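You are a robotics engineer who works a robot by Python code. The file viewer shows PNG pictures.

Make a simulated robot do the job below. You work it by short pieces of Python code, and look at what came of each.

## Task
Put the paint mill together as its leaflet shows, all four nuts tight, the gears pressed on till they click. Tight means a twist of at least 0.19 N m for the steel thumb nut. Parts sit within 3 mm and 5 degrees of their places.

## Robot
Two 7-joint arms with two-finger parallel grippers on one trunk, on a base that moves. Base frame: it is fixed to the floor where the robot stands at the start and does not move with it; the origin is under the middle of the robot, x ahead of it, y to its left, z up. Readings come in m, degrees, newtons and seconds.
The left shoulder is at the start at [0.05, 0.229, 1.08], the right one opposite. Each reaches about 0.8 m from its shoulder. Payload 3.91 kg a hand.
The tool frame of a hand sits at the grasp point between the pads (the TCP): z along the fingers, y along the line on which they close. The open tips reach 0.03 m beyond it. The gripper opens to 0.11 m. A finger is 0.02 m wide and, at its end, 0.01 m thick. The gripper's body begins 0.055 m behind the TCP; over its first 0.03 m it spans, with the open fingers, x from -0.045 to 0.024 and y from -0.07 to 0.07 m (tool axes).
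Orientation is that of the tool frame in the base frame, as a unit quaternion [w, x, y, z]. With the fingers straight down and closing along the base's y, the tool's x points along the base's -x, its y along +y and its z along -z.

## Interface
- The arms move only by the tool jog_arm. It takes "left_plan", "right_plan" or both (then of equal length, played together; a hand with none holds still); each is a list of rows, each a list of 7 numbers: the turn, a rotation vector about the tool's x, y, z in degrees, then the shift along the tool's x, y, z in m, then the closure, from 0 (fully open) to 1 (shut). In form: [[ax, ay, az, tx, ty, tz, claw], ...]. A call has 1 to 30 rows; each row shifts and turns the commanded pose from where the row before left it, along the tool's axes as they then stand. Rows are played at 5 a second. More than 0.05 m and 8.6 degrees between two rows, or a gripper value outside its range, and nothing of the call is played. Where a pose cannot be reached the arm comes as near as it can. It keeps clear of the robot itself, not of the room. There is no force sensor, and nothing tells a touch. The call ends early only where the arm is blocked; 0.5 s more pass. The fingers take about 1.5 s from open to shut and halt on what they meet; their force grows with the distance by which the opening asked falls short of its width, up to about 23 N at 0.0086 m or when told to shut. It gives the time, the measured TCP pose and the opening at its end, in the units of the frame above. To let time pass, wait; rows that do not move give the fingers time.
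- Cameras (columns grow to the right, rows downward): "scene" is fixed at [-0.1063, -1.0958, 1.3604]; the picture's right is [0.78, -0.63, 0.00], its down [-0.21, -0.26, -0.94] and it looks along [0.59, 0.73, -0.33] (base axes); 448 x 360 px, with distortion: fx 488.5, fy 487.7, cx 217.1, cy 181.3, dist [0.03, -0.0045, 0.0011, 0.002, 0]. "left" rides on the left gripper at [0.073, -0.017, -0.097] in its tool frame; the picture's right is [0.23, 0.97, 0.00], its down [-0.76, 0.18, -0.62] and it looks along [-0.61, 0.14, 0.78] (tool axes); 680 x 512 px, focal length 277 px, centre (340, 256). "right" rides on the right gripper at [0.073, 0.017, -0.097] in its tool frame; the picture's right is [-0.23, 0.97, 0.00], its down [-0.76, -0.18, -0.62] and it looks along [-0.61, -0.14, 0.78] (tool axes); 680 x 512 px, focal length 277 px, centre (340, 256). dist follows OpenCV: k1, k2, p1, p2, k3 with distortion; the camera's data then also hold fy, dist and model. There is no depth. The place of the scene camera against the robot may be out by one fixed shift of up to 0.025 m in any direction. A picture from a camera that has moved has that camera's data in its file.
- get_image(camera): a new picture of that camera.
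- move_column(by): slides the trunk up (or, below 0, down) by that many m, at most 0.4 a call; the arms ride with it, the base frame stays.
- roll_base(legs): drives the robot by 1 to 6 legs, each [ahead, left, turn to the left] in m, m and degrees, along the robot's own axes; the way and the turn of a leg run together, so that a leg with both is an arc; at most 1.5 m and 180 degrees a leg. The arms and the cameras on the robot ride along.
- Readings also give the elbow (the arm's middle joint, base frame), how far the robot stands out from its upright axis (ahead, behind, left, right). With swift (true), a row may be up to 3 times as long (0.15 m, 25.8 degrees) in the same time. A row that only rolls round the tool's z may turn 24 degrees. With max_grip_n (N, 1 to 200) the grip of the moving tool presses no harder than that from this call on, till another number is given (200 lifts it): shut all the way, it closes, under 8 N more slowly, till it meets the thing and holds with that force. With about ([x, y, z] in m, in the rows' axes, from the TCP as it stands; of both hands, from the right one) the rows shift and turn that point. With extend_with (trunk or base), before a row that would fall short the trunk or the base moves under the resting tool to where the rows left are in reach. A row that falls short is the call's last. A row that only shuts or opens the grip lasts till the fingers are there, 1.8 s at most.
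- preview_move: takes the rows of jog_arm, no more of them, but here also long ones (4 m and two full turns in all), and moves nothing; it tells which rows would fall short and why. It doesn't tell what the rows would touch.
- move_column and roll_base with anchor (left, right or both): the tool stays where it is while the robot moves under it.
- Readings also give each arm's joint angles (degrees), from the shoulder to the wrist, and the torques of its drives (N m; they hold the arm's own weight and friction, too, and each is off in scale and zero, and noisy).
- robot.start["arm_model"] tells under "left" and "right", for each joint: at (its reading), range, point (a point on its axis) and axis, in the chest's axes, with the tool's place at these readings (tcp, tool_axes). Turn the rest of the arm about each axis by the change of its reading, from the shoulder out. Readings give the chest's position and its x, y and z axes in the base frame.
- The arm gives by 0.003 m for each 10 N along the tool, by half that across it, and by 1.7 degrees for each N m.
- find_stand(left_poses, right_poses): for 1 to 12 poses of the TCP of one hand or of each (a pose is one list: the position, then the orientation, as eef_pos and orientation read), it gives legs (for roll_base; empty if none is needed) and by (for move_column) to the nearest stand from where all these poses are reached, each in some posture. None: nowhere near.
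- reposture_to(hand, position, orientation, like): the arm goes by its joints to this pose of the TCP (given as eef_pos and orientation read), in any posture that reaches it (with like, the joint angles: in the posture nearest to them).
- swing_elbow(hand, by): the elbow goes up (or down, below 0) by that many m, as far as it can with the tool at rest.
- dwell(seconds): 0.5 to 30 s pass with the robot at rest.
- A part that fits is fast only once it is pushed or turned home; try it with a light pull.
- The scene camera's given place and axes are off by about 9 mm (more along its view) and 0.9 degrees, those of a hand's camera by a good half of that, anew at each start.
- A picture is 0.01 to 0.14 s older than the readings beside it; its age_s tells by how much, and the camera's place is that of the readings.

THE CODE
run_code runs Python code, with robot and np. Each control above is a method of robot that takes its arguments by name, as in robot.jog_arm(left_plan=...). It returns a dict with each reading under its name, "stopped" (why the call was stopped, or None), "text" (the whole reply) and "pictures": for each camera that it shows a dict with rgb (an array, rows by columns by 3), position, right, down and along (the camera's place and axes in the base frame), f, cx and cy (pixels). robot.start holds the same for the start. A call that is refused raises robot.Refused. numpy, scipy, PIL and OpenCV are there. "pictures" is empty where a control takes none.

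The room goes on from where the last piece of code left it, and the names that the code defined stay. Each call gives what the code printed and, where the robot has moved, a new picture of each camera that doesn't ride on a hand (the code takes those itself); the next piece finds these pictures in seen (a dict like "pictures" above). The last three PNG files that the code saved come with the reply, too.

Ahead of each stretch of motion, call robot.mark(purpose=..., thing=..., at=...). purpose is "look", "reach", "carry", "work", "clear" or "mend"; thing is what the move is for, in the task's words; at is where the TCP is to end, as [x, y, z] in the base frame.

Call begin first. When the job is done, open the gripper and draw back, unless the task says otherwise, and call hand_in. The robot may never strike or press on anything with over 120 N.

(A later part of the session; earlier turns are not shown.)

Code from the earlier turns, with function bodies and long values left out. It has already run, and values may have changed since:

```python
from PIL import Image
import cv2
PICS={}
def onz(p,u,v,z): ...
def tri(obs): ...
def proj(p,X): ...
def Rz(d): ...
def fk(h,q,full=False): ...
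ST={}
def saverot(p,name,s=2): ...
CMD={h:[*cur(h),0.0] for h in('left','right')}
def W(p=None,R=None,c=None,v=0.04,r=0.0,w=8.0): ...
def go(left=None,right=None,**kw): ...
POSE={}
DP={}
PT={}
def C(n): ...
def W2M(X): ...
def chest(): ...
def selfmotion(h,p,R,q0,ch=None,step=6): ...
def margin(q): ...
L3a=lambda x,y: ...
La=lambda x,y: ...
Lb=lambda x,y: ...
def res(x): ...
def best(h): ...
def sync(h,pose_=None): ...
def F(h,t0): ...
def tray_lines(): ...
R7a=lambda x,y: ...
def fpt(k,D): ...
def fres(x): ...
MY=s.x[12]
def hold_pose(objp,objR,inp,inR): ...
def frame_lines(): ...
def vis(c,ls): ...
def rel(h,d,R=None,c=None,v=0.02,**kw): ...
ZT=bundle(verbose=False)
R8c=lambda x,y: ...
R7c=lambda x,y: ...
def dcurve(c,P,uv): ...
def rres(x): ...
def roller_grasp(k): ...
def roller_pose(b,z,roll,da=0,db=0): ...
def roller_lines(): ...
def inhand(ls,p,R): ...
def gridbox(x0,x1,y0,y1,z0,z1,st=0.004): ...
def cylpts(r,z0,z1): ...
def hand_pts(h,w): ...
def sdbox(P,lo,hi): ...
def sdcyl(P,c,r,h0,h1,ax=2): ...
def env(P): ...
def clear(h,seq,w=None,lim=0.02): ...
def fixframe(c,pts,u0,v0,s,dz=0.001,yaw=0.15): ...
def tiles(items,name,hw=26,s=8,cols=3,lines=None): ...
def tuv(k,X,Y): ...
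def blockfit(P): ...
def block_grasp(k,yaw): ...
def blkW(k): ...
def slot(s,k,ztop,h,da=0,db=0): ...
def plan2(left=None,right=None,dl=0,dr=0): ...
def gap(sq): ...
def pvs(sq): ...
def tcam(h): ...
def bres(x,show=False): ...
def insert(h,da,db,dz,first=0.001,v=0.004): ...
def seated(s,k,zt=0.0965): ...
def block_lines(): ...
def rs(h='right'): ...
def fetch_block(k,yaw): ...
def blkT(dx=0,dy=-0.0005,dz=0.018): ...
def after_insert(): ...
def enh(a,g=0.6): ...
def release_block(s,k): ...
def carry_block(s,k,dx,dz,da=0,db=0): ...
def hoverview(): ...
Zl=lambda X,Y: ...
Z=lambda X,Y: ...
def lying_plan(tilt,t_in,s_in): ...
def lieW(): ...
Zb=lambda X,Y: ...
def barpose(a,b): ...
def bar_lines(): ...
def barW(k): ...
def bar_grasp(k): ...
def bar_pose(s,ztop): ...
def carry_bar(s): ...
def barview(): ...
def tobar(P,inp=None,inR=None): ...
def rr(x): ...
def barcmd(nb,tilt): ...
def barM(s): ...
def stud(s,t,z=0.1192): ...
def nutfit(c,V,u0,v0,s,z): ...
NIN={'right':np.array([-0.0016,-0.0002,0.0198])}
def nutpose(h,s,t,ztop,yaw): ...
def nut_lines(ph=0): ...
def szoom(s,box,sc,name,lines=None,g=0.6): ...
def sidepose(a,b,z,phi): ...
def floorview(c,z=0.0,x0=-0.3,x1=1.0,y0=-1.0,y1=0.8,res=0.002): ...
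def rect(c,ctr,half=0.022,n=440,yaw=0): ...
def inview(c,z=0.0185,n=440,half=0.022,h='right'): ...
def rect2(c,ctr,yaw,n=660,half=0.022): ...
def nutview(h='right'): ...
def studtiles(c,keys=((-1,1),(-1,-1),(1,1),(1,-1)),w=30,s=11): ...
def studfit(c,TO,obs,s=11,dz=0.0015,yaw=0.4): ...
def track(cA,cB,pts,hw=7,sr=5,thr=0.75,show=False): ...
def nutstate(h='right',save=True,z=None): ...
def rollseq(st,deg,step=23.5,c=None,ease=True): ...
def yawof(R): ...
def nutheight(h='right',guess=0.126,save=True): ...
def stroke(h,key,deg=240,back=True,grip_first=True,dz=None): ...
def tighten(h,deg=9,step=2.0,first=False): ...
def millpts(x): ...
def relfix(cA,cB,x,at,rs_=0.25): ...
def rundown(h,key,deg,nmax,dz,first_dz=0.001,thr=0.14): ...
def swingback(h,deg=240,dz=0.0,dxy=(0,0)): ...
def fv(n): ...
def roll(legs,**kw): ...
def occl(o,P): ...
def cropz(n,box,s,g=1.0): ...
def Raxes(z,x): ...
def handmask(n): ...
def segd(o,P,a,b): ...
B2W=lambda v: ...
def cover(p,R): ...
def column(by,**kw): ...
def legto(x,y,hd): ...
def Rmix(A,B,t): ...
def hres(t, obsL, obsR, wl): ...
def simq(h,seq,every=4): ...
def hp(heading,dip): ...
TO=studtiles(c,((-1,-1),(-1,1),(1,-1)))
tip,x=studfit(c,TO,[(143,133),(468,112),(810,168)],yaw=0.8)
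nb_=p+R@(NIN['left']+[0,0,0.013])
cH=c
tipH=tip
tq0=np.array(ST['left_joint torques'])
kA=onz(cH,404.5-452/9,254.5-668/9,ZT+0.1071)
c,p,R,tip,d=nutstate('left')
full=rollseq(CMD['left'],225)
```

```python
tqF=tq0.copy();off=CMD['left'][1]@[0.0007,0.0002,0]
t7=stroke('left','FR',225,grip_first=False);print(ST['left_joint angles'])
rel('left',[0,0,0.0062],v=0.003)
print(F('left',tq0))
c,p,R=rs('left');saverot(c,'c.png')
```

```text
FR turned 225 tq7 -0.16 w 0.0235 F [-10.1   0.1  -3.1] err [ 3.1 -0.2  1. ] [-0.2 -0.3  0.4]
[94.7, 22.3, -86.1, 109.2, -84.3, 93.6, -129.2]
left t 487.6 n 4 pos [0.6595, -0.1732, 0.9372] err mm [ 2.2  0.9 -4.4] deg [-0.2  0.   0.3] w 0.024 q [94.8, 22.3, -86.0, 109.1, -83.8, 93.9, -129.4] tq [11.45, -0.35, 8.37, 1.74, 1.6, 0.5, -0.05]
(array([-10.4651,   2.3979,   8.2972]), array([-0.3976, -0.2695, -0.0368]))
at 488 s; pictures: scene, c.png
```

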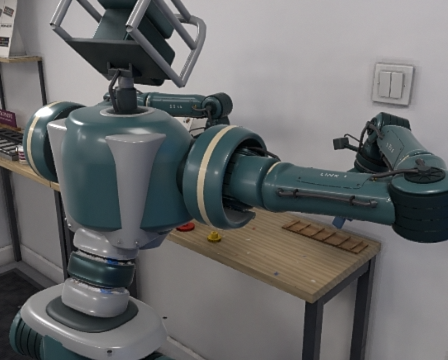

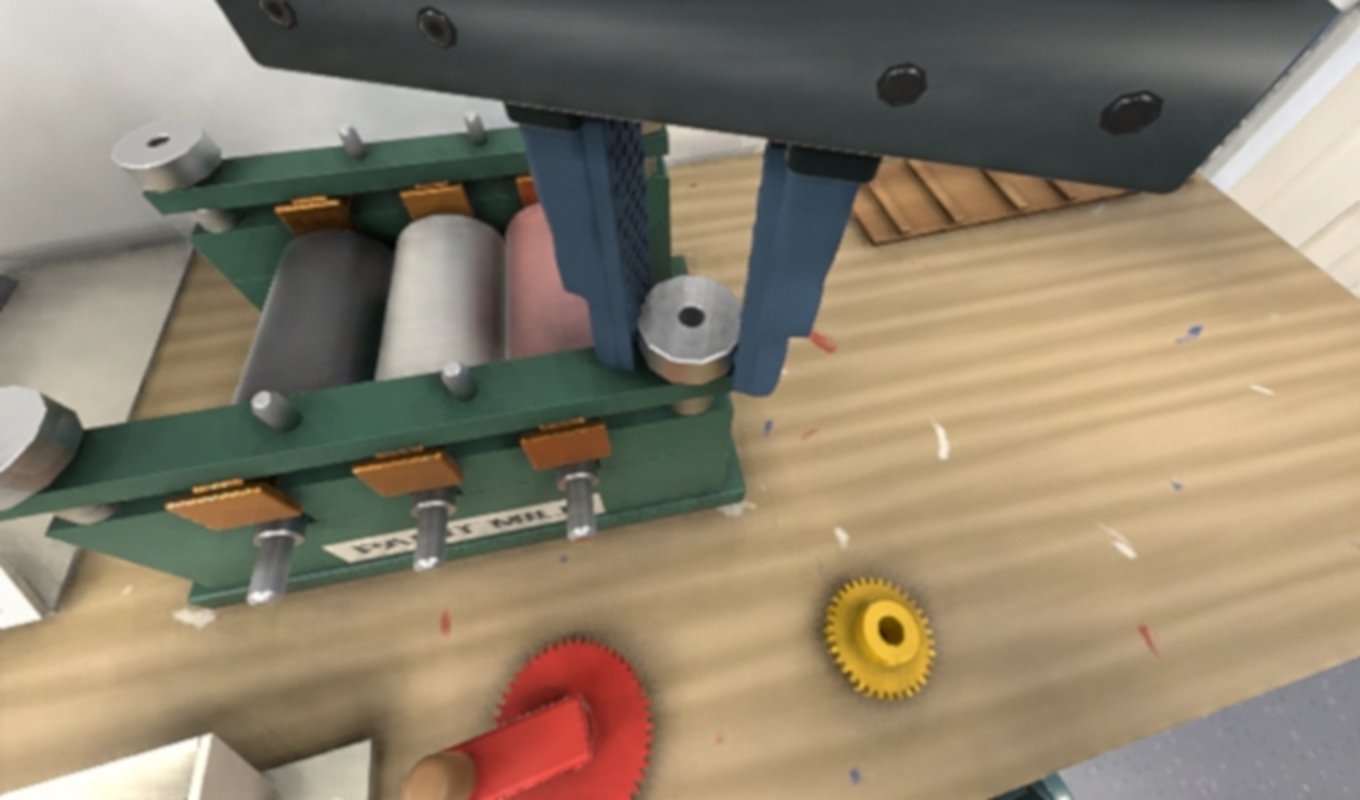

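```python
robot.mark(purpose='work',thing='steel thumb nut',at=(CMD['left'][0]+[0,0,-0.004]).tolist())
for i in range(5):
    swingback('left',225,0.002 if i==0 else 0.0005,(0.0012,0.0002) if i==0 else (0,0))
    t7=stroke('left','FR',225)
swingback('left',225,0.0004)
t7=stroke('left','FR',135)
c,p,R=rs('left');print(c['name'],W2M(p));Image.fromarray(inview(c,0.019,660,h='left')).save('b.png')
```

```text
FR turned 450 tq7 -0.13 w 0.0238 F [-7.1  1.6  1.1] err [ 2.   0.4 -0.5] [-0.  -0.1 -0. ]
FR turned 675 tq7 -0.12 w 0.0236 F [-1.2  0.1  0.7] err [ 1.4  0.9 -0. ] [ 0.  0. -0.]
FR turned 900 tq7 -0.12 w 0.0238 F [-6.7 -1.2  3.5] err [ 1.7  1.2 -1.8] [ 0.1 -0.1 -0.1]
FR turned 1125 tq7 -0.18 w 0.0235 F [-3.6 -2.5  3. ] err [ 2.  -0.1 -0.9] [ 0.2 -0.3  0.2]
FR turned 1350 tq7 -0.09 w 0.0235 F [-4.7  0.5  3. ] err [1.7 0.3 0.4] [-0.  -0.1  0.1]
FR turned 1485 tq7 -0.13 w 0.0251 F [-1.1  1.6  0.8] err [-1.  -0.3  0.4] [ 0.2 -0.   0. ]
L139 [-0.053  -0.0787  0.1399]
at 527 s; pictures: scene, b.png
```

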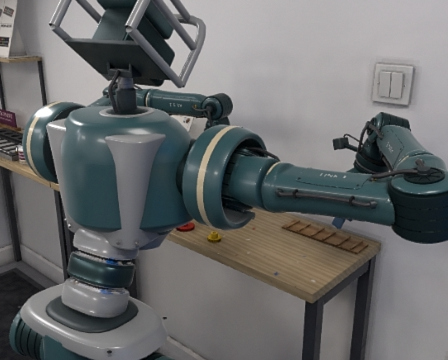

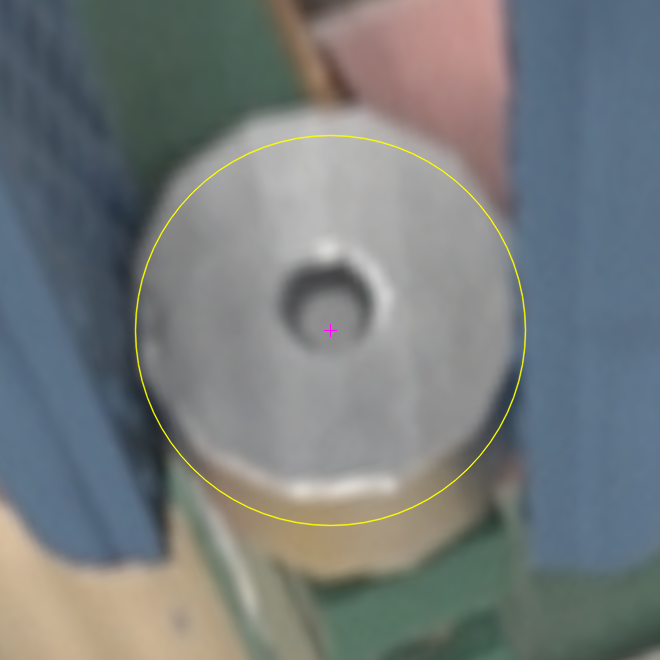

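```python
t7=tighten('left',16,3,first=True)
c2,p,R=rs('left');Image.fromarray(np.hstack([inview(c,0.019,660,h='left'),inview(c2,0.019,660,h='left')])).save('b.png')
```

```text
tq7 -0.14 w 0.0235 q7 -55.6 err [ 0.1 -0.1  0. ]
at 530 s; pictures: scene, b.png
```

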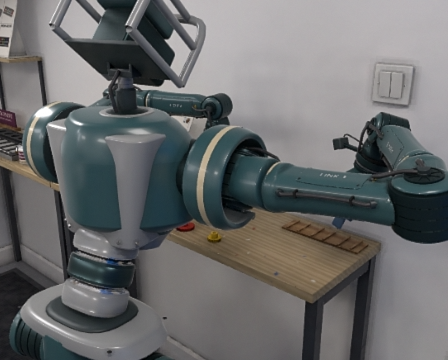

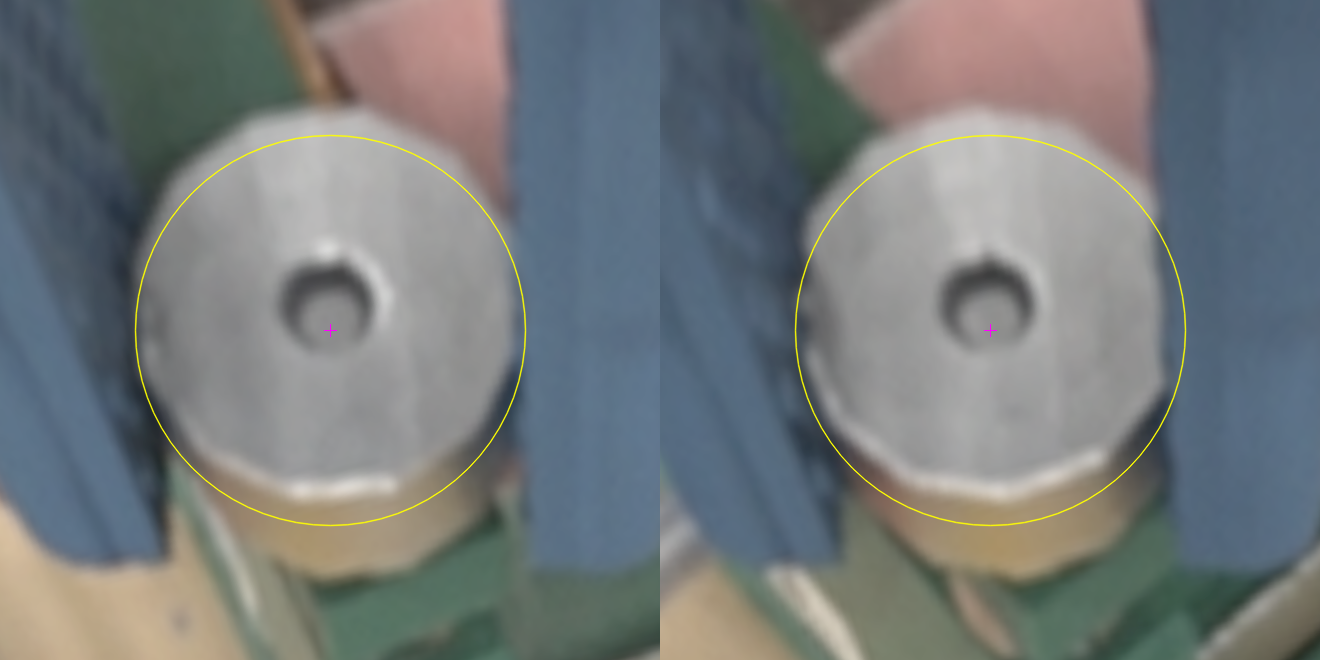

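```python
t7=tighten('left',6,2)
c3,p,R=rs('left')
t7=tighten('left',5,2)
c4,p,R=rs('left');Image.fromarray(np.hstack([inview(k,0.019,440,h='left') for k in(c2,c3,c4)])).save('b.png')
```

```text
tq7 -0.38 w 0.0236 q7 -60.9 err [-0.1 -0.2  0.8]
tq7 -0.37 w 0.0236 q7 -66.5 err [-0.3  0.   0.4]
at 532 s; pictures: scene, b.png
```

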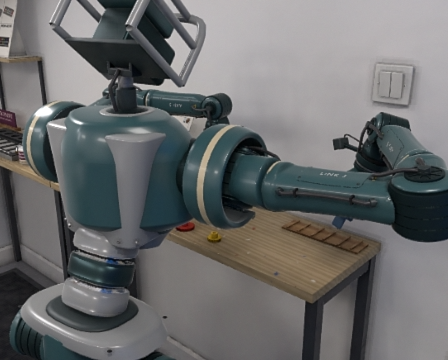

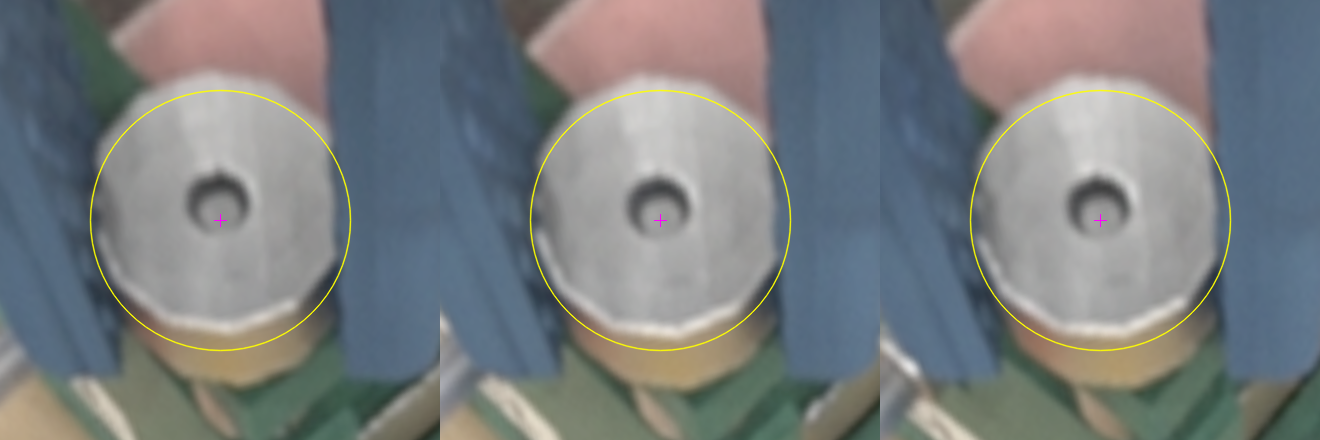

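```python
t7=tighten('left',8,2)
c5,p,R=rs('left');Image.fromarray(np.hstack([inview(k,0.019,440,h='left') for k in(c3,c4,c5)])).save('b.png')
```

```text
tq7 -0.35 w 0.0245 q7 -74.3 err [-0.   0.1  0.5]
at 533 s; pictures: scene, b.png
```

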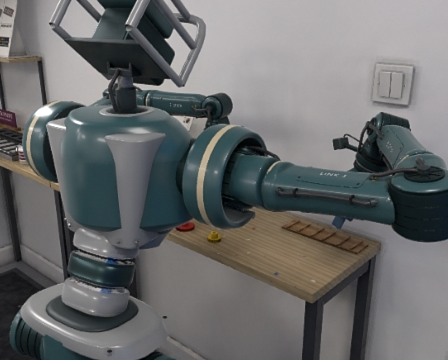

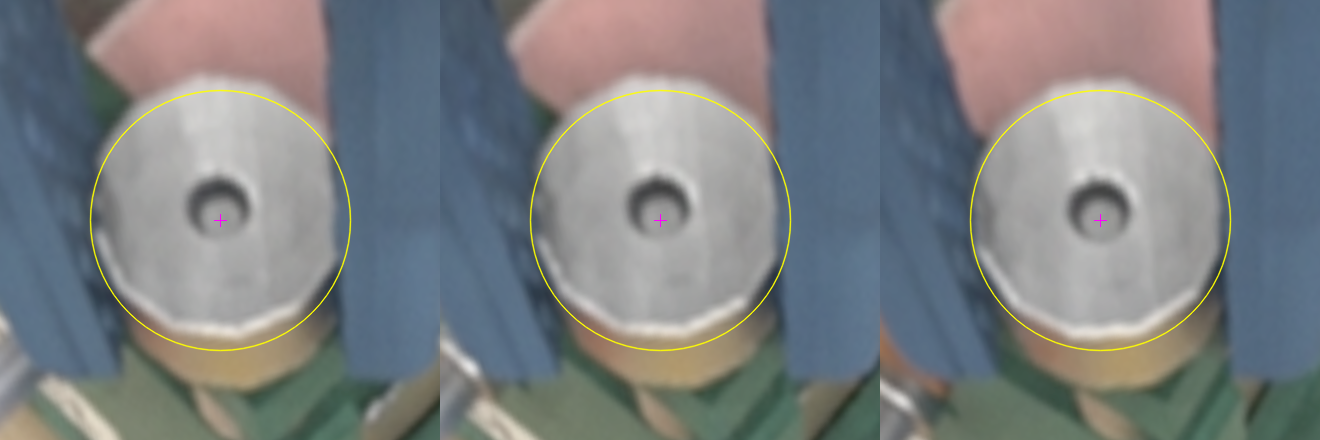

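```python
import inspect
from PIL import Image
cl,_,_=rs('left');cr,_,_=rs('right');print(cl['name'],cr['name'])
Image.fromarray(cl['rgb']).save('l.png');Image.fromarray(cr['rgb']).save('r.png')
s=robot.get_image(camera='scene')['pictures']['scene'];Image.fromarray(s['rgb']).resize((896,720),Image.LANCZOS).save('s.png')
```

```text
L144 R145
at 533 s; pictures: l.png, r.png, s.png
```

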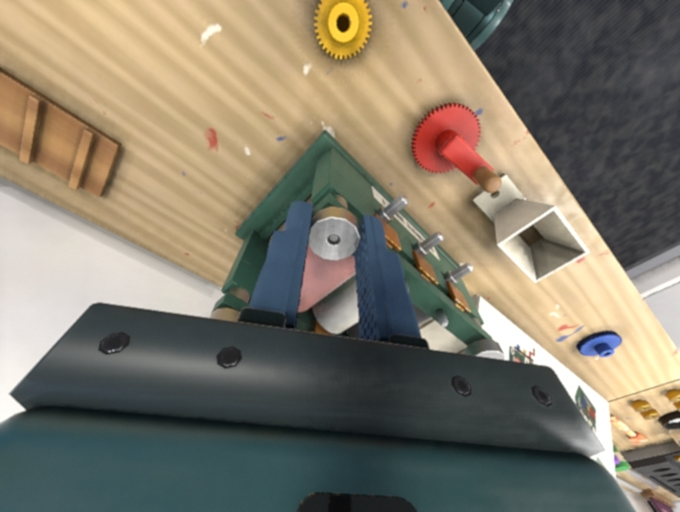

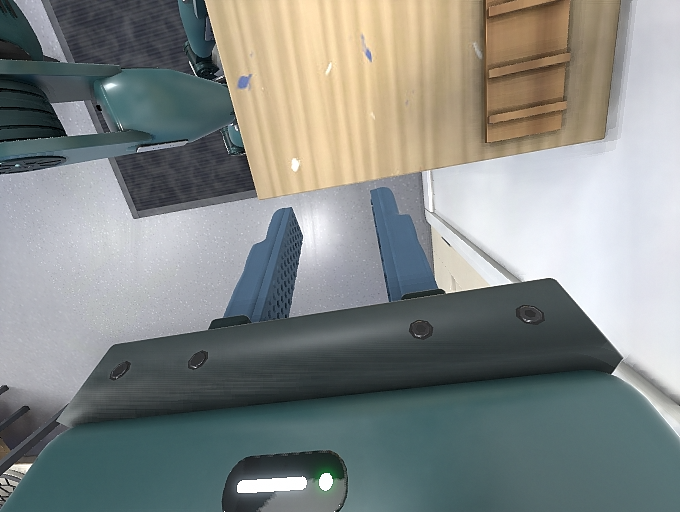

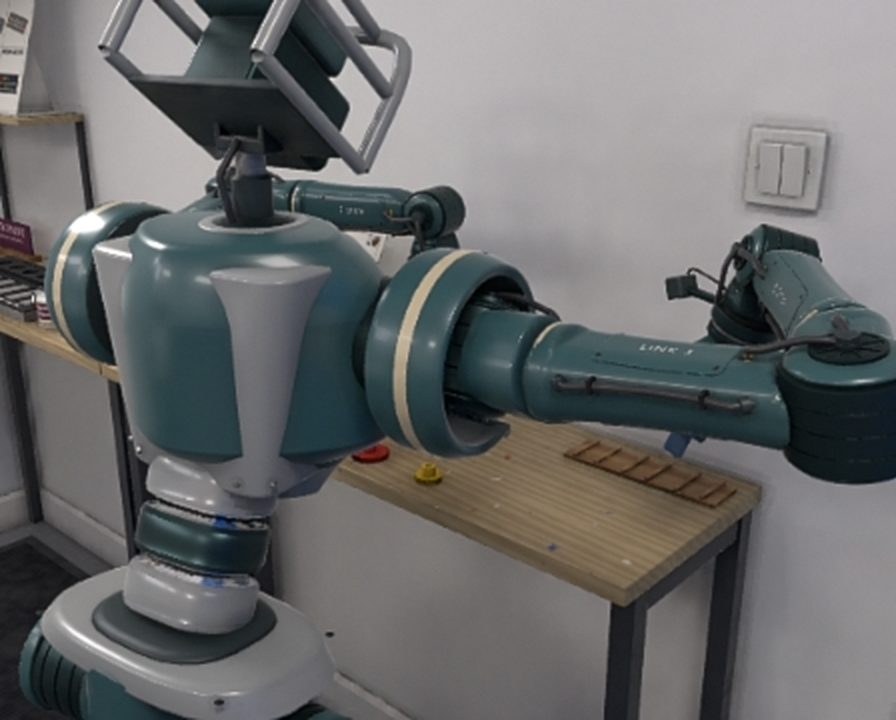

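```python
for n in PICS:
    if n in POSE:
        c=C(n);P=np.array([0.585,-0.115,0.81]);u=proj(c,P)[0];d=P-np.array(c['position'])
        if 20<u[0]<660 and 10<u[1]<330 and d@np.array(c['along'])>0: print(n,u.round(),np.linalg.norm(d).round(2),(d/np.linalg.norm(d)).round(2),end=' | ')
print()
print([n for n in PICS if n not in POSE]); print(list(DP.keys()))
import os;print(sorted(os.listdir('.'))[:200])
```

```text
L0 [220. 227.] 0.54 [ 0.57 -0.27 -0.78] | R0 [458. 258.] 0.51 [ 0.66  0.25 -0.71] | L1 [215.  32.] 0.45 [ 0.13 -0.3  -0.94] | R1 [469.  60.] 0.39 [ 0.08  0.35 -0.93] | R2 [307.  86.] 0.34 [-0.05 -0.15 -0.99] | R3 [141. 213.] 0.22 [-0.55 -0.45 -0.71] | R4 [140. 212.] 0.22 [-0.55 -0.44 -0.71] | R5 [146. 214.] 0.22 [-0.55 -0.43 -0.71] | R6 [211. 174.] 0.19 [-0.44 -0.29 -0.85] | L13 [575. 142.] 0.29 [-0.65  0.02 -0.76] | R21 [181. 250.] 0.32 [-0.57 -0.44 -0.69] | R22 [175. 259.] 0.31 [-0.59 -0.46 -0.67] | R23 [175. 259.] 0.31 [-0.59 -0.46 -0.66] | R25 [150. 215.] 0.3 [-0.62 -0.33 -0.72] | R26 [146. 221.] 0.3 [-0.63 -0.34 -0.7 ] | R27 [147. 222.] 0.3 [-0.63 -0.34 -0.7 ] | R28 [148. 223.] 0.29 [-0.63 -0.34 -0.7 ] | R29 [146. 222.] 0.29 [-0.63 -0.34 -0.7 ] | R31 [118. 173.] 0.29 [-0.65 -0.2  -0.74] | R32 [107. 177.] 0.28 [-0.66 -0.2  -0.72] | R33 [108. 175.] 0.29 [-0.66 -0.2  -0.72] | R35 [277. 235.] 0.27 [-0.3  -0.51 -0.81] | R36 [275. 239.] 0.26 [-0.31 -0.52 -0.8 ] | R37 [275. 239.] 0.26 [-0.31 -0.52 -0.8 ] | R39 [260. 193.] 0.25 [-0.34 -0.37 -0.86] | R40 [257. 197.] 0.24 [-0.35 -0.38 -0.86] | R41 [256. 196.] 0.24 [-0.35 -0.38 -0.86] | R53 [280. 325.] 0.24 [-0.42  0.59 -0.69] | R54 [276. 317.] 0.23 [-0.43  0.61 -0.67] | R55 [276. 317.] 0.23 [-0.43  0.61 -0.67] | R58 [186. 231.] 0.33 [-0.55 -0.4  -0.73] | R59 [186. 231.] 0.33 [-0.55 -0.4  -0.73] | R60 [181. 237.]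 0.32 [-0.56 -0.41 -0.71] | R61 [174. 247.] 0.31 [-0.58 -0.43 -0.69] | R64 [279. 210.] 0.29 [-0.28 -0.44 -0.85] | R65 [274. 220.] 0.27 [-0.3  -0.47 -0.83] | R66 [273. 206.] 0.27 [-0.29 -0.5  -0.82] | R67 [271. 208.] 0.27 [-0.3  -0.51 -0.81] | R68 [272. 217.] 0.26 [-0.3  -0.54 -0.78] | R71 [427.  60.] 0.28 [ 0.01  0.26 -0.97] | R73 [210. 143.] 0.33 [-0.48  0.57 -0.66] | R79 [213.  49.] 0.29 [ 0.05 -0.34 -0.94] | R80 [196.  49.] 0.26 [ 0.05 -0.38 -0.92] | R81 [190.  51.] 0.25 [ 0.05 -0.4  -0.92] | R82 [191.  52.] 0.25 [ 0.05 -0.4  -0.92] | R83 [328. 262.] 0.29 [-0.33 -0.55 -0.77] | R84 [484.  80.] 0.25 [-0.39 -0.13 -0.91] | R85 [484.  80.] 0.25 [-0.4  -0.13 -0.91] | R86 [192.  52.] 0.25 [ 0.06 -0.39 -0.92] | R87 [187.  50.] 0.25 [ 0.05 -0.4  -0.92] | R88 [485.  77.] 0.25 [-0.39 -0.13 -0.91] | R89 [481.  53.] 0.24 [-0.36 -0.12 -0.92] | R90 [473.  29.] 0.24 [-0.33 -0.11 -0.94] | R98 [180. 246.] 0.32 [-0.72  0.   -0.7 ] | R99 [179. 247.] 0.32 [-0.72  0.   -0.69] | R100 [78. 87.] 0.29 [-0.63 -0.08 -0.77] | R101 [103. 149.] 0.3 [-0.66 -0.07 -0.75] | R102 [228. 152.] 0.34 [-0.46  0.79 -0.41] | L106 [519. 193.] 0.35 [-0.63 -0.14 -0.76] | L107 [538. 206.] 0.32 [-0.68 -0.16 -0.72] | L108 [543. 212.] 0.32 [-0.69 -0.16 -0.7 ] | R119 [378. 276.] 0.33 [-0.43  0.86 -0.29] | R128 [467.  67.] 0.4 [-0.37  0.87 -0.33] | R130 [466.  68.] 0.4 [-0.37  0.87 -0.33] | R134 [457.  65.] 0.44 [-0.36  0.88 -0.31] | L135 [245. 162.] 0.31 [-0.44  0.04 -0.9 ] | L136 [231. 181.] 0.27 [-0.51  0.05 -0.86] | L137 [227. 184.] 0.26 [-0.52  0.05 -0.86] | L138 [416.  28.] 0.23 [ 0.01  0.21 -0.98] | L139 [424. 215.] 0.26 [-0.23  0.51 -0.83] | L140 [443. 191.] 0.26 [-0.16  0.5  -0.85] | L141 [447. 181.] 0.26 [-0.14  0.49 -0.86] | L142 [452. 172.] 0.25 [-0.12  0.48 -0.87] | L143 [456. 154.] 0.25 [-0.09  0.46 -0.88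] | L144 [456. 154.] 0.25 [-0.09  0.46 -0.88] | 
['S0']
['L0', 'L1', 'L2', 'R0', 'R1', 'R2', 'L3', 'R7', 'R8']
['.link', '.mark', '.new', '.shown', 'a.png', 'b.png', 'c.png', 'l.png', 'left.png', 'now.json', 'pics', 'printed.txt', 'r.png', 'right.png', 's.png', 'scene.png']
at 533 s; pictures: none, as the robot has not moved
```

```python
def tiles(names,P,half=0.06,n=460,cols=3,lines=None,g=0.8,up=(0,0,1)):
    "views re-aimed at P, upright"
    out=[];cams=[]
    for nm in names:
        c=C(nm) if isinstance(nm,str) else nm
        o=np.array(c['position']);d=np.array(P)-o;L=np.linalg.norm(d);d/=L
        u=np.array(up,float)
        if abs(d@u)>0.95: u=np.array([1.,0,0])
        r=np.cross(d,u);r/=np.linalg.norm(r);dn=np.cross(d,r)
        v=dict(position=o,right=r,down=dn,along=d,f=n/2*L/half,cx=(n-1)/2,cy=(n-1)/2)
        U,V=np.meshgrid(np.arange(n),np.arange(n));D=((U-v['cx'])/v['f'])[...,None]*r+((V-v['cy'])/v['f'])[...,None]*dn+d
        m=proj(c,(o+D).reshape(-1,3)).reshape(n,n,2).astype(np.float32)
        a=enh(cv2.remap(c['rgb'],m[...,0],m[...,1],cv2.INTER_CUBIC),g)
        for l in (lines or []):
            cv2.polylines(a,[np.round(proj(v,l)*16).astype(np.int32)],False,(0,255,255),1,cv2.LINE_AA,4)
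        cv2.putText(a,nm if isinstance(nm,str) else nm.get('name',''),(5,15),0,0.5,(255,0,255),1);out.append(a);cams.append(v)
    while len(out)%cols: out.append(np.zeros_like(out[0]))
    return np.vstack([np.hstack(out[i:i+cols]) for i in range(0,len(out),cols)]),cams
names=['R6','R3','R53','R84','R102','R119','L138','L144','R81']
a,TC=tiles(names,[0.59,-0.105,0.825],0.055);Image.fromarray(a).save('a.png')
```

```text
at 533 s; pictures: a.png
```

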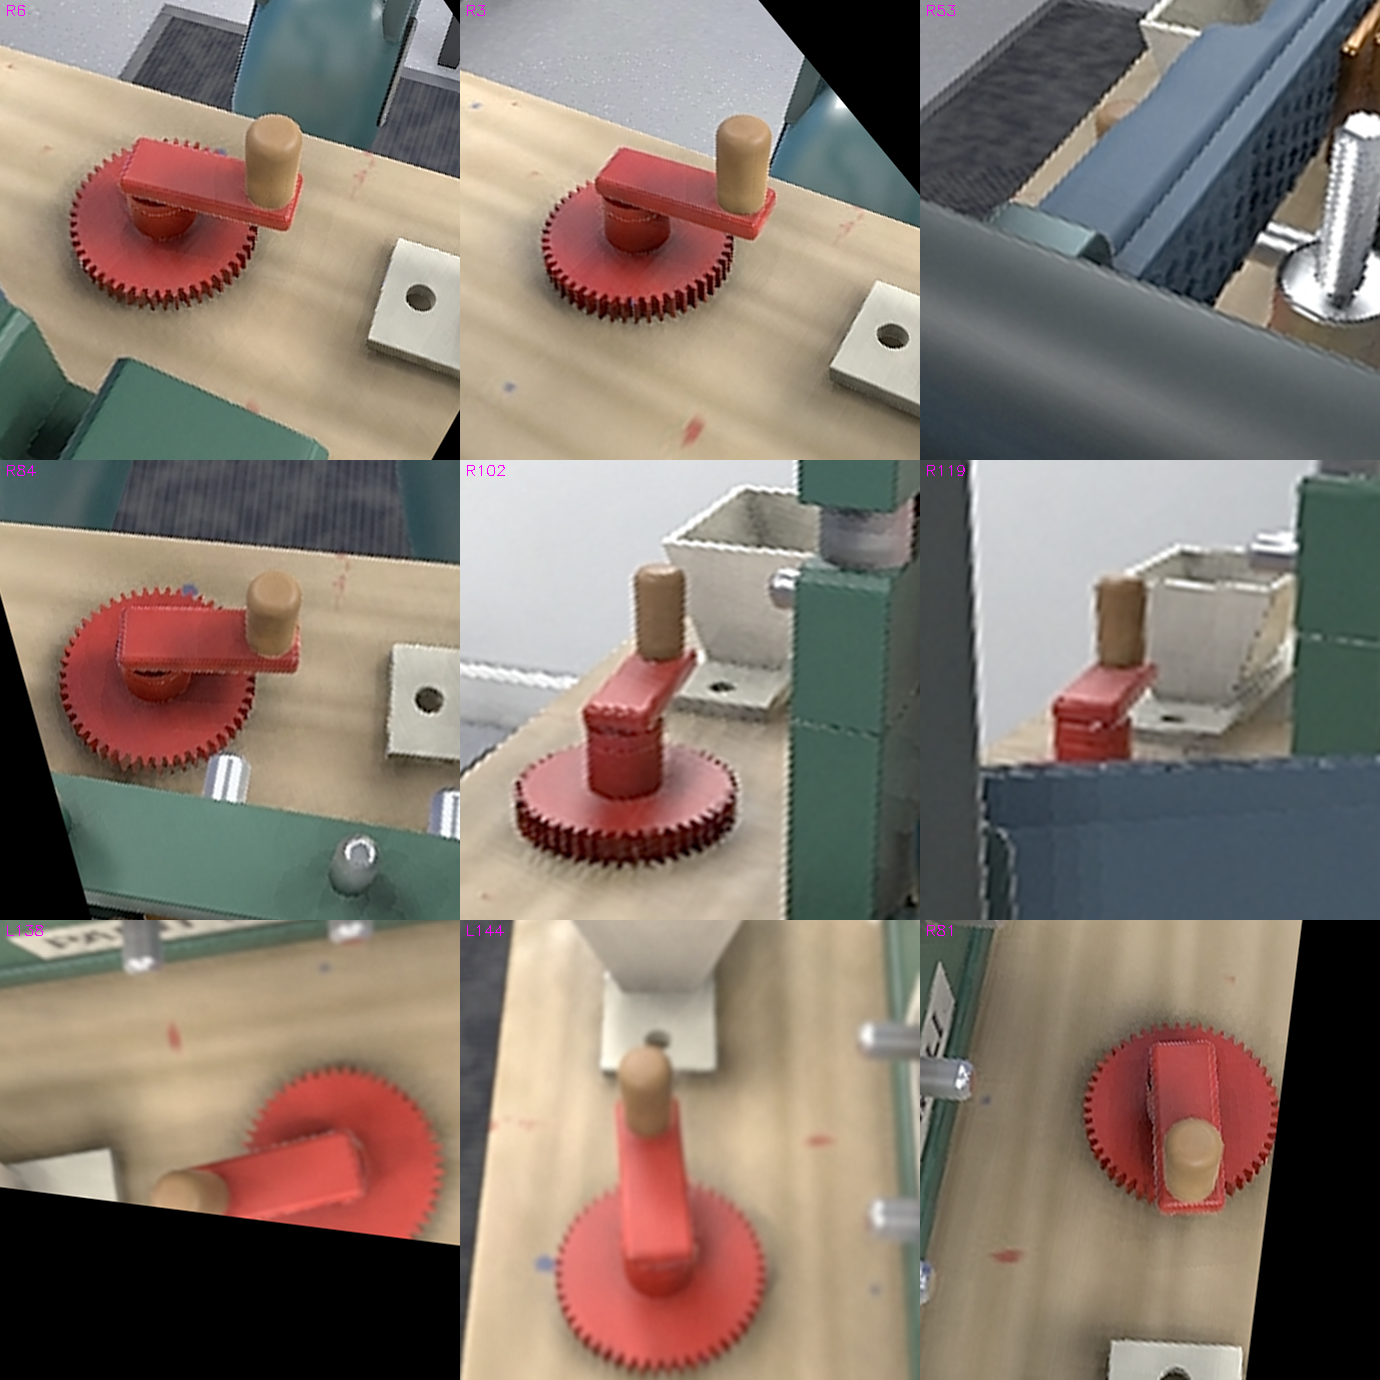

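```python
def tt(obs): 
    X,r=tri([(TC[(v//460)*3+u//460],u%460,v%460) for u,v in obs]);return X.round(4),r
print('far corner',tt([(138,139),(620,148),(123,605),(1213,1042)]))
print('near corner',tt([(122,180),(597,181),(120,652),(1152,1043)]))
print('handle top',tt([(275,130),(744,128),(276,588),(659,571),(1195,1145)]))
print('arm end near',tt([(289,220),(757,228),(297,657),(1163,1208)]))
print('disc centre top',tt([(163,218),(638,243),(157,676),(627,790),(1181,1113)]))
print('L', tt([(345,1165),(661,1275)]))
print('hopper hole',tt([(421,297),(893,335),(429,698),(722,687)]))
a,TC2=tiles(['R79','R80','R53','R54','R71','L144','R102','L138','R73'],PT['yel']-[0,0,0.008],0.03);Image.fromarray(a).save('a.png')
```

```text
far corner (array([ 0.5792, -0.1351,  0.8298]), [0.0019, 0.0011, 0.0029, 0.0011])
near corner (array([ 0.5929, -0.1312,  0.8312]), [0.0014, 0.0019, 0.0035, 0.0016])
handle top (array([ 0.5779, -0.0985,  0.8515]), [0.0021, 0.0006, 0.0021, 0.0005, 0.0018])
arm end near (array([ 0.5828, -0.0909,  0.8295]), [0.002, 0.001, 0.0024, 0.0017])
disc centre top (array([ 0.5848, -0.1263,  0.8059]), [0.0022, 0.0017, 0.0025, 0.0003, 0.0014])
L (array([ 0.5864, -0.1301,  0.8067]), [0.0, 0.0])
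hopper hole (array([ 0.5732, -0.0566,  0.8057]), [0.0015, 0.0007, 0.0012, 0.0005])
at 533 s; pictures: a.png
```

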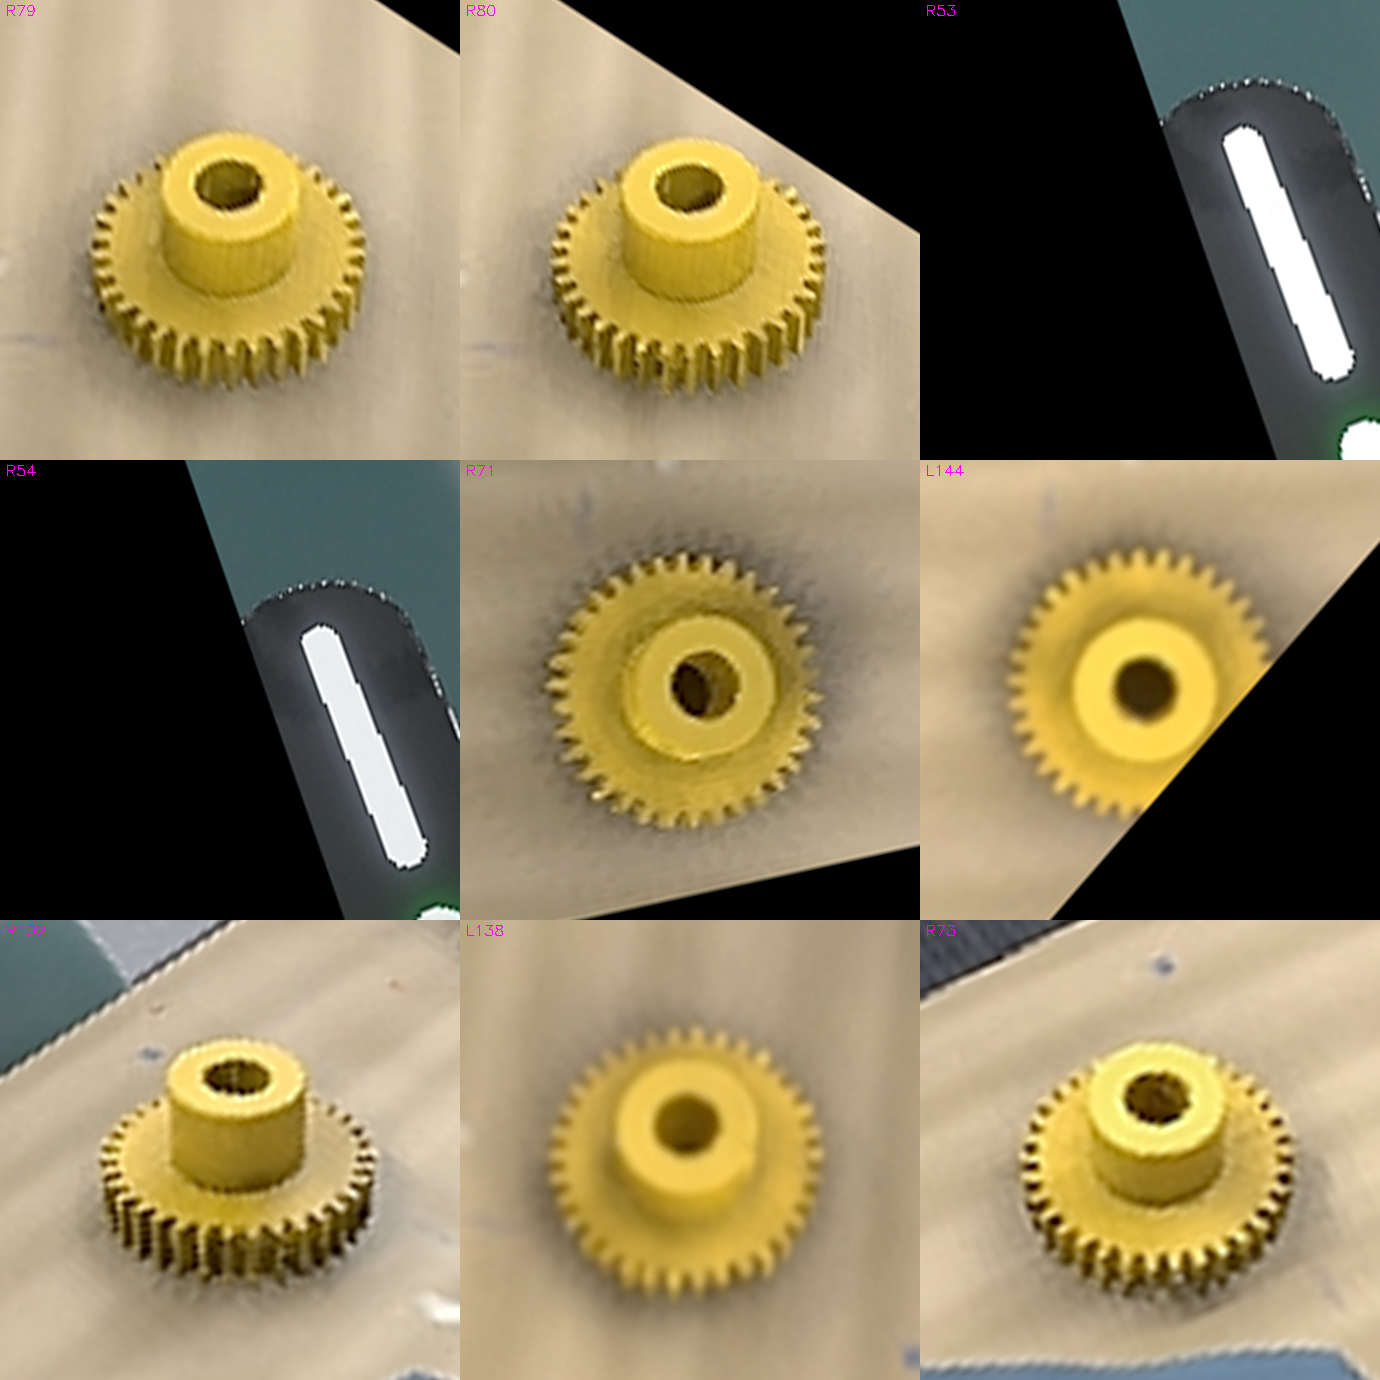

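```python
HP=np.array([0.5665,-0.0045,0.822])
good=[]
for n in PICS:
    if n in POSE:
        c=C(n);u=proj(c,HP)[0];d=HP-np.array(c['position'])
        if 50<u[0]<630 and 40<u[1]<300 and d@np.array(c['along'])>0 and np.linalg.norm(d)<0.33: print(n,u.round(),np.linalg.norm(d).round(2),(d/np.linalg.norm(d)).round(2),end=' | ')
a,TC=tiles(['R6','R35','R39','R84','R102','R71','L138','L144','R2'],HP,0.07);Image.fromarray(a).save('a.png')
```

```text
L13 [507. 265.] 0.31 [-0.66  0.37 -0.65] | R21 [ 74. 143.] 0.29 [-0.69 -0.11 -0.72] | R22 [ 59. 150.] 0.28 [-0.72 -0.11 -0.69] | R23 [ 59. 151.] 0.28 [-0.72 -0.11 -0.69] | R35 [198. 112.] 0.23 [-0.43 -0.11 -0.89] | R36 [191. 111.] 0.22 [-0.45 -0.11 -0.89] | R37 [191. 112.] 0.22 [-0.45 -0.11 -0.89] | R53 [285. 240.] 0.32 [-0.38  0.79 -0.48] | R54 [283. 232.] 0.31 [-0.38  0.8  -0.46] | R55 [283. 232.] 0.31 [-0.38  0.8  -0.45] | R58 [ 86. 125.] 0.31 [-0.65 -0.08 -0.75] | R59 [ 86. 125.] 0.31 [-0.65 -0.08 -0.75] | R60 [ 74. 129.] 0.3 [-0.67 -0.08 -0.73] | R61 [ 57. 134.] 0.29 [-0.7  -0.08 -0.71] | R64 [208.  88.] 0.25 [-0.39 -0.06 -0.92] | R65 [192.  91.] 0.23 [-0.43 -0.06 -0.9 ] | R66 [187.  77.] 0.23 [-0.42 -0.11 -0.9 ] | R67 [181.  76.] 0.23 [-0.43 -0.11 -0.9 ] | R68 [178.  86.] 0.22 [-0.45 -0.14 -0.88] | R71 [575.  69.] 0.31 [-0.05  0.58 -0.82] | R83 [243. 188.] 0.25 [-0.47 -0.2  -0.86] | R84 [403. 219.] 0.26 [-0.45  0.31 -0.84] | R85 [404. 218.] 0.26 [-0.46  0.31 -0.84] | R88 [405. 217.] 0.25 [-0.45  0.31 -0.84] | R89 [415. 209.] 0.25 [-0.42  0.32 -0.85] | R90 [422. 199.] 0.25 [-0.39  0.34 -0.86] | L108 [449. 291.] 0.32 [-0.73  0.18 -0.65] | L136 [ 71. 116.] 0.3 [-0.52  0.42 -0.74] | L137 [ 59. 117.] 0.29 [-0.53  0.43 -0.73] | L140 [483. 281.] 0.32 [-0.19  0.74 -0.64] | L141 [497. 270.] 0.32 [-0.17  0.74 -0.65] | L142 [513. 260.]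 0.31 [-0.15  0.74 -0.66] | L143 [535. 238.] 0.31 [-0.13  0.73 -0.67] | L144 [535. 238.] 0.31 [-0.13  0.73 -0.67] |
at 533 s; pictures: a.png
```

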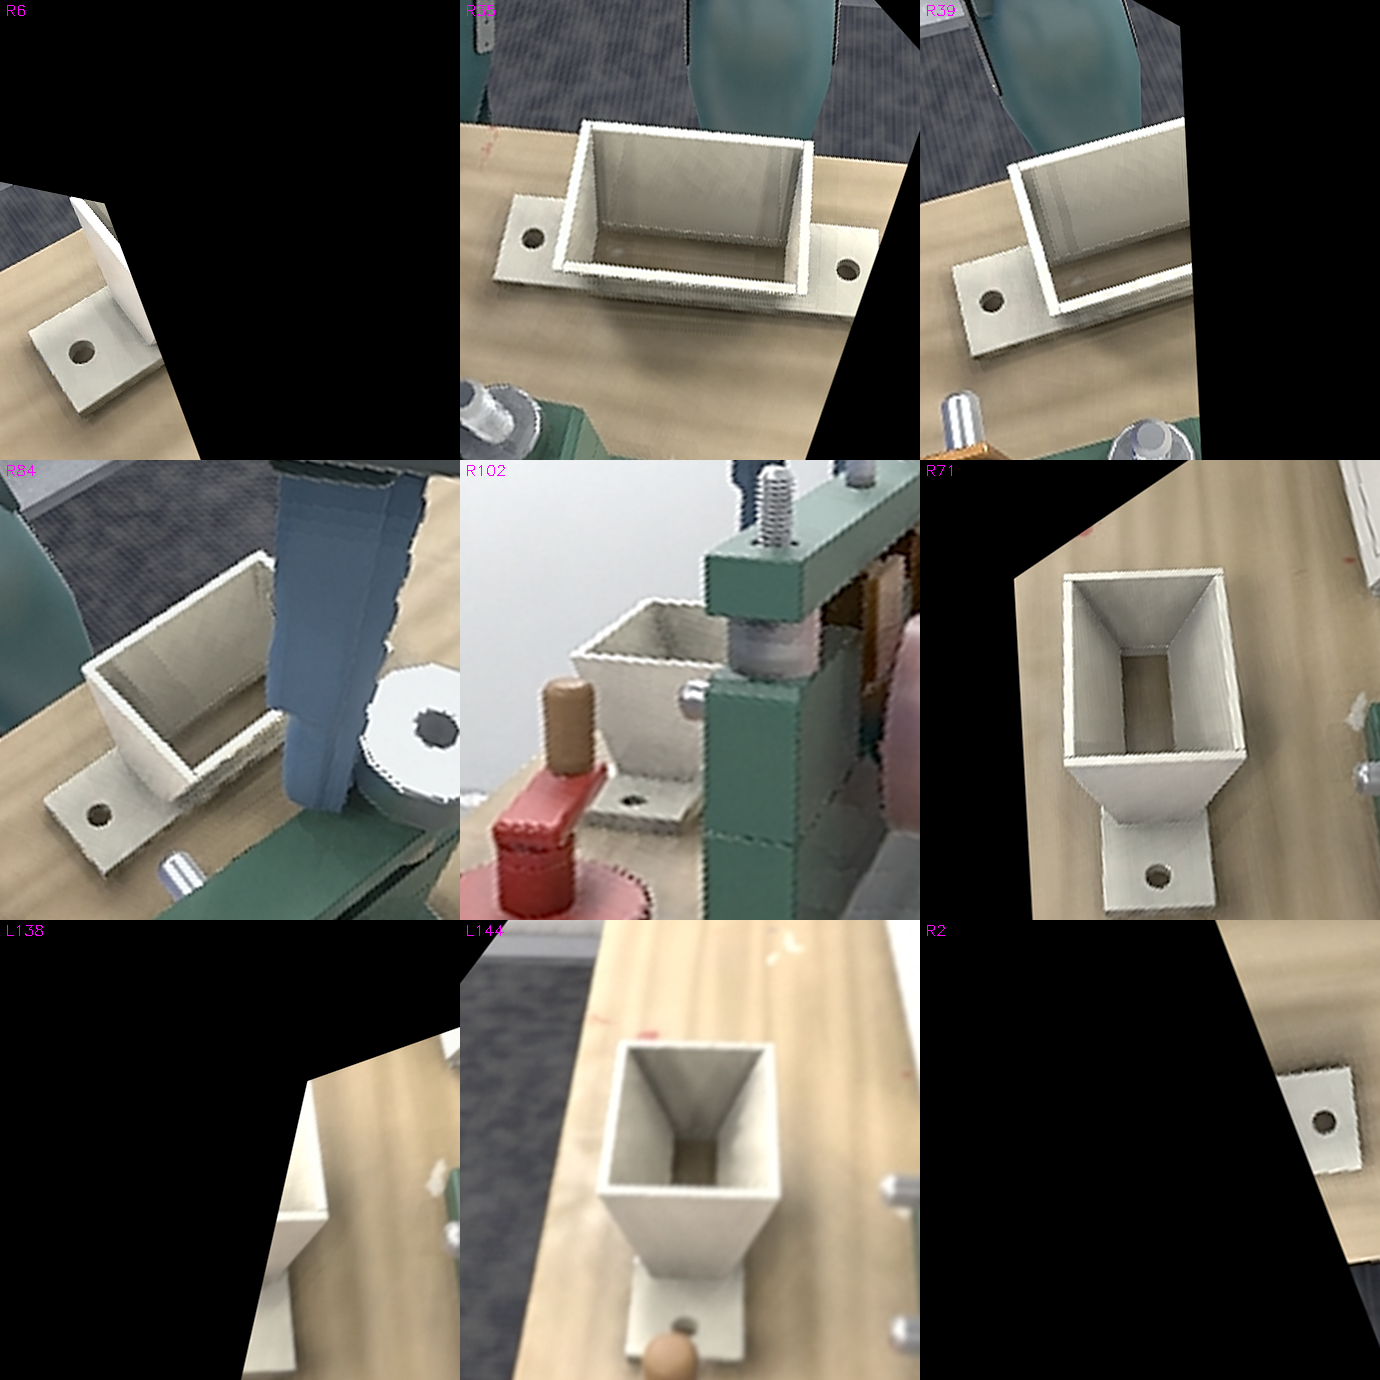

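```python
HC={}
HC['fr']=tt([(584,120),(1008,166),(82,666),(570,656),(1064,760),(598,1190)])
HC['rr']=tt([(553,266),(1055,315),(195,779),(1247,753),(780,1192)])
HC['fl']=tt([(814,143),(262,550),(647,598),(1063,573),(621,1041)])
HC['rl']=tt([(806,293),(1223,567),(774,1043)])
HC['hR']=tt([(81,352),(533,238),(991,301),(99,815),(633,800),(1157,875),(684,1326),(1323,1121)])
for k,(X,r) in HC.items(): print(k,X,W2M(X).round(4),r)
print('red',W2M([0.585,-0.128,0.806]).round(4),'yel',W2M(PT['yel']).round(4))
print([ (j['range']) for j in robot.start['arm_model']['left']['joints']] if 'joints' in robot.start['arm_model']['left'] else robot.start['arm_model']['left'])
p_,R_,pts,ax=fk('left',ST['left_joint angles'],True);print(np.linalg.norm(np.diff(pts,axis=0),axis=1).round(3),np.linalg.norm(p_-pts[5]))
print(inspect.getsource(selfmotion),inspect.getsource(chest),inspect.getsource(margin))
```

```text
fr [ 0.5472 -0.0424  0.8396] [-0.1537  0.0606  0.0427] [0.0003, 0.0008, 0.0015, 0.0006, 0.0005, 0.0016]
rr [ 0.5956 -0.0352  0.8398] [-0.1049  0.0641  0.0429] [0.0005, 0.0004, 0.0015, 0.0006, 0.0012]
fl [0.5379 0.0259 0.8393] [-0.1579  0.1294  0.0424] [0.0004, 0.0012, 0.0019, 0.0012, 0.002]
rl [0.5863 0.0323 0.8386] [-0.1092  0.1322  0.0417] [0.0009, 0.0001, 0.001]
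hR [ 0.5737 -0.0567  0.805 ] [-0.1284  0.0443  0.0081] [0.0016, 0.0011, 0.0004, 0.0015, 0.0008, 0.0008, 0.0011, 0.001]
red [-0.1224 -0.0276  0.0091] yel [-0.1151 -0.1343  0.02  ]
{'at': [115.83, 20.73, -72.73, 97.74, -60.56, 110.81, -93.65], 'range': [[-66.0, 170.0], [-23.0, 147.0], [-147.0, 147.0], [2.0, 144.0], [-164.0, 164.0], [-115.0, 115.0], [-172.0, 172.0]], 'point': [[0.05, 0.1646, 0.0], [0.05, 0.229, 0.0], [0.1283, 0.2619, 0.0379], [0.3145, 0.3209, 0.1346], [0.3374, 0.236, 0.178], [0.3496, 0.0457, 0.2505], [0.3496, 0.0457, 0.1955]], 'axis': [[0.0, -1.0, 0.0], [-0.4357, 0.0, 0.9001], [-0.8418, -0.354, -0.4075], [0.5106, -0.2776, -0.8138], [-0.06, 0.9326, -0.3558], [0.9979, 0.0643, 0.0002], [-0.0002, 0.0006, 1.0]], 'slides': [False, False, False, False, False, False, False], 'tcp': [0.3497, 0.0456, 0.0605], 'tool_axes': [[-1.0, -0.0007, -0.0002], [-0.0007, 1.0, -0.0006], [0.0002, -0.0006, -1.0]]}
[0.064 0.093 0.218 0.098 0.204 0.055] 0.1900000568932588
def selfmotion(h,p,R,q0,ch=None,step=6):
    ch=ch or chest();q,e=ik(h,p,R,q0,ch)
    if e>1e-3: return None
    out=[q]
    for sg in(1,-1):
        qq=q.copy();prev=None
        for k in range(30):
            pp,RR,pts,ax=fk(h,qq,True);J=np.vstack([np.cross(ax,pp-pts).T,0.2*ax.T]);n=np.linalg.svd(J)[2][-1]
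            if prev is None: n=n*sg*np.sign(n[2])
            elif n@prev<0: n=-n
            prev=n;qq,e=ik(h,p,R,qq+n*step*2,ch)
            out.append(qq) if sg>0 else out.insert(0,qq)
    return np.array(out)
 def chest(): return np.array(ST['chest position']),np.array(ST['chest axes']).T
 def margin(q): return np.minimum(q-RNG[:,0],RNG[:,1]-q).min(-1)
at 533 s; pictures: none, as the robot has not moved
```

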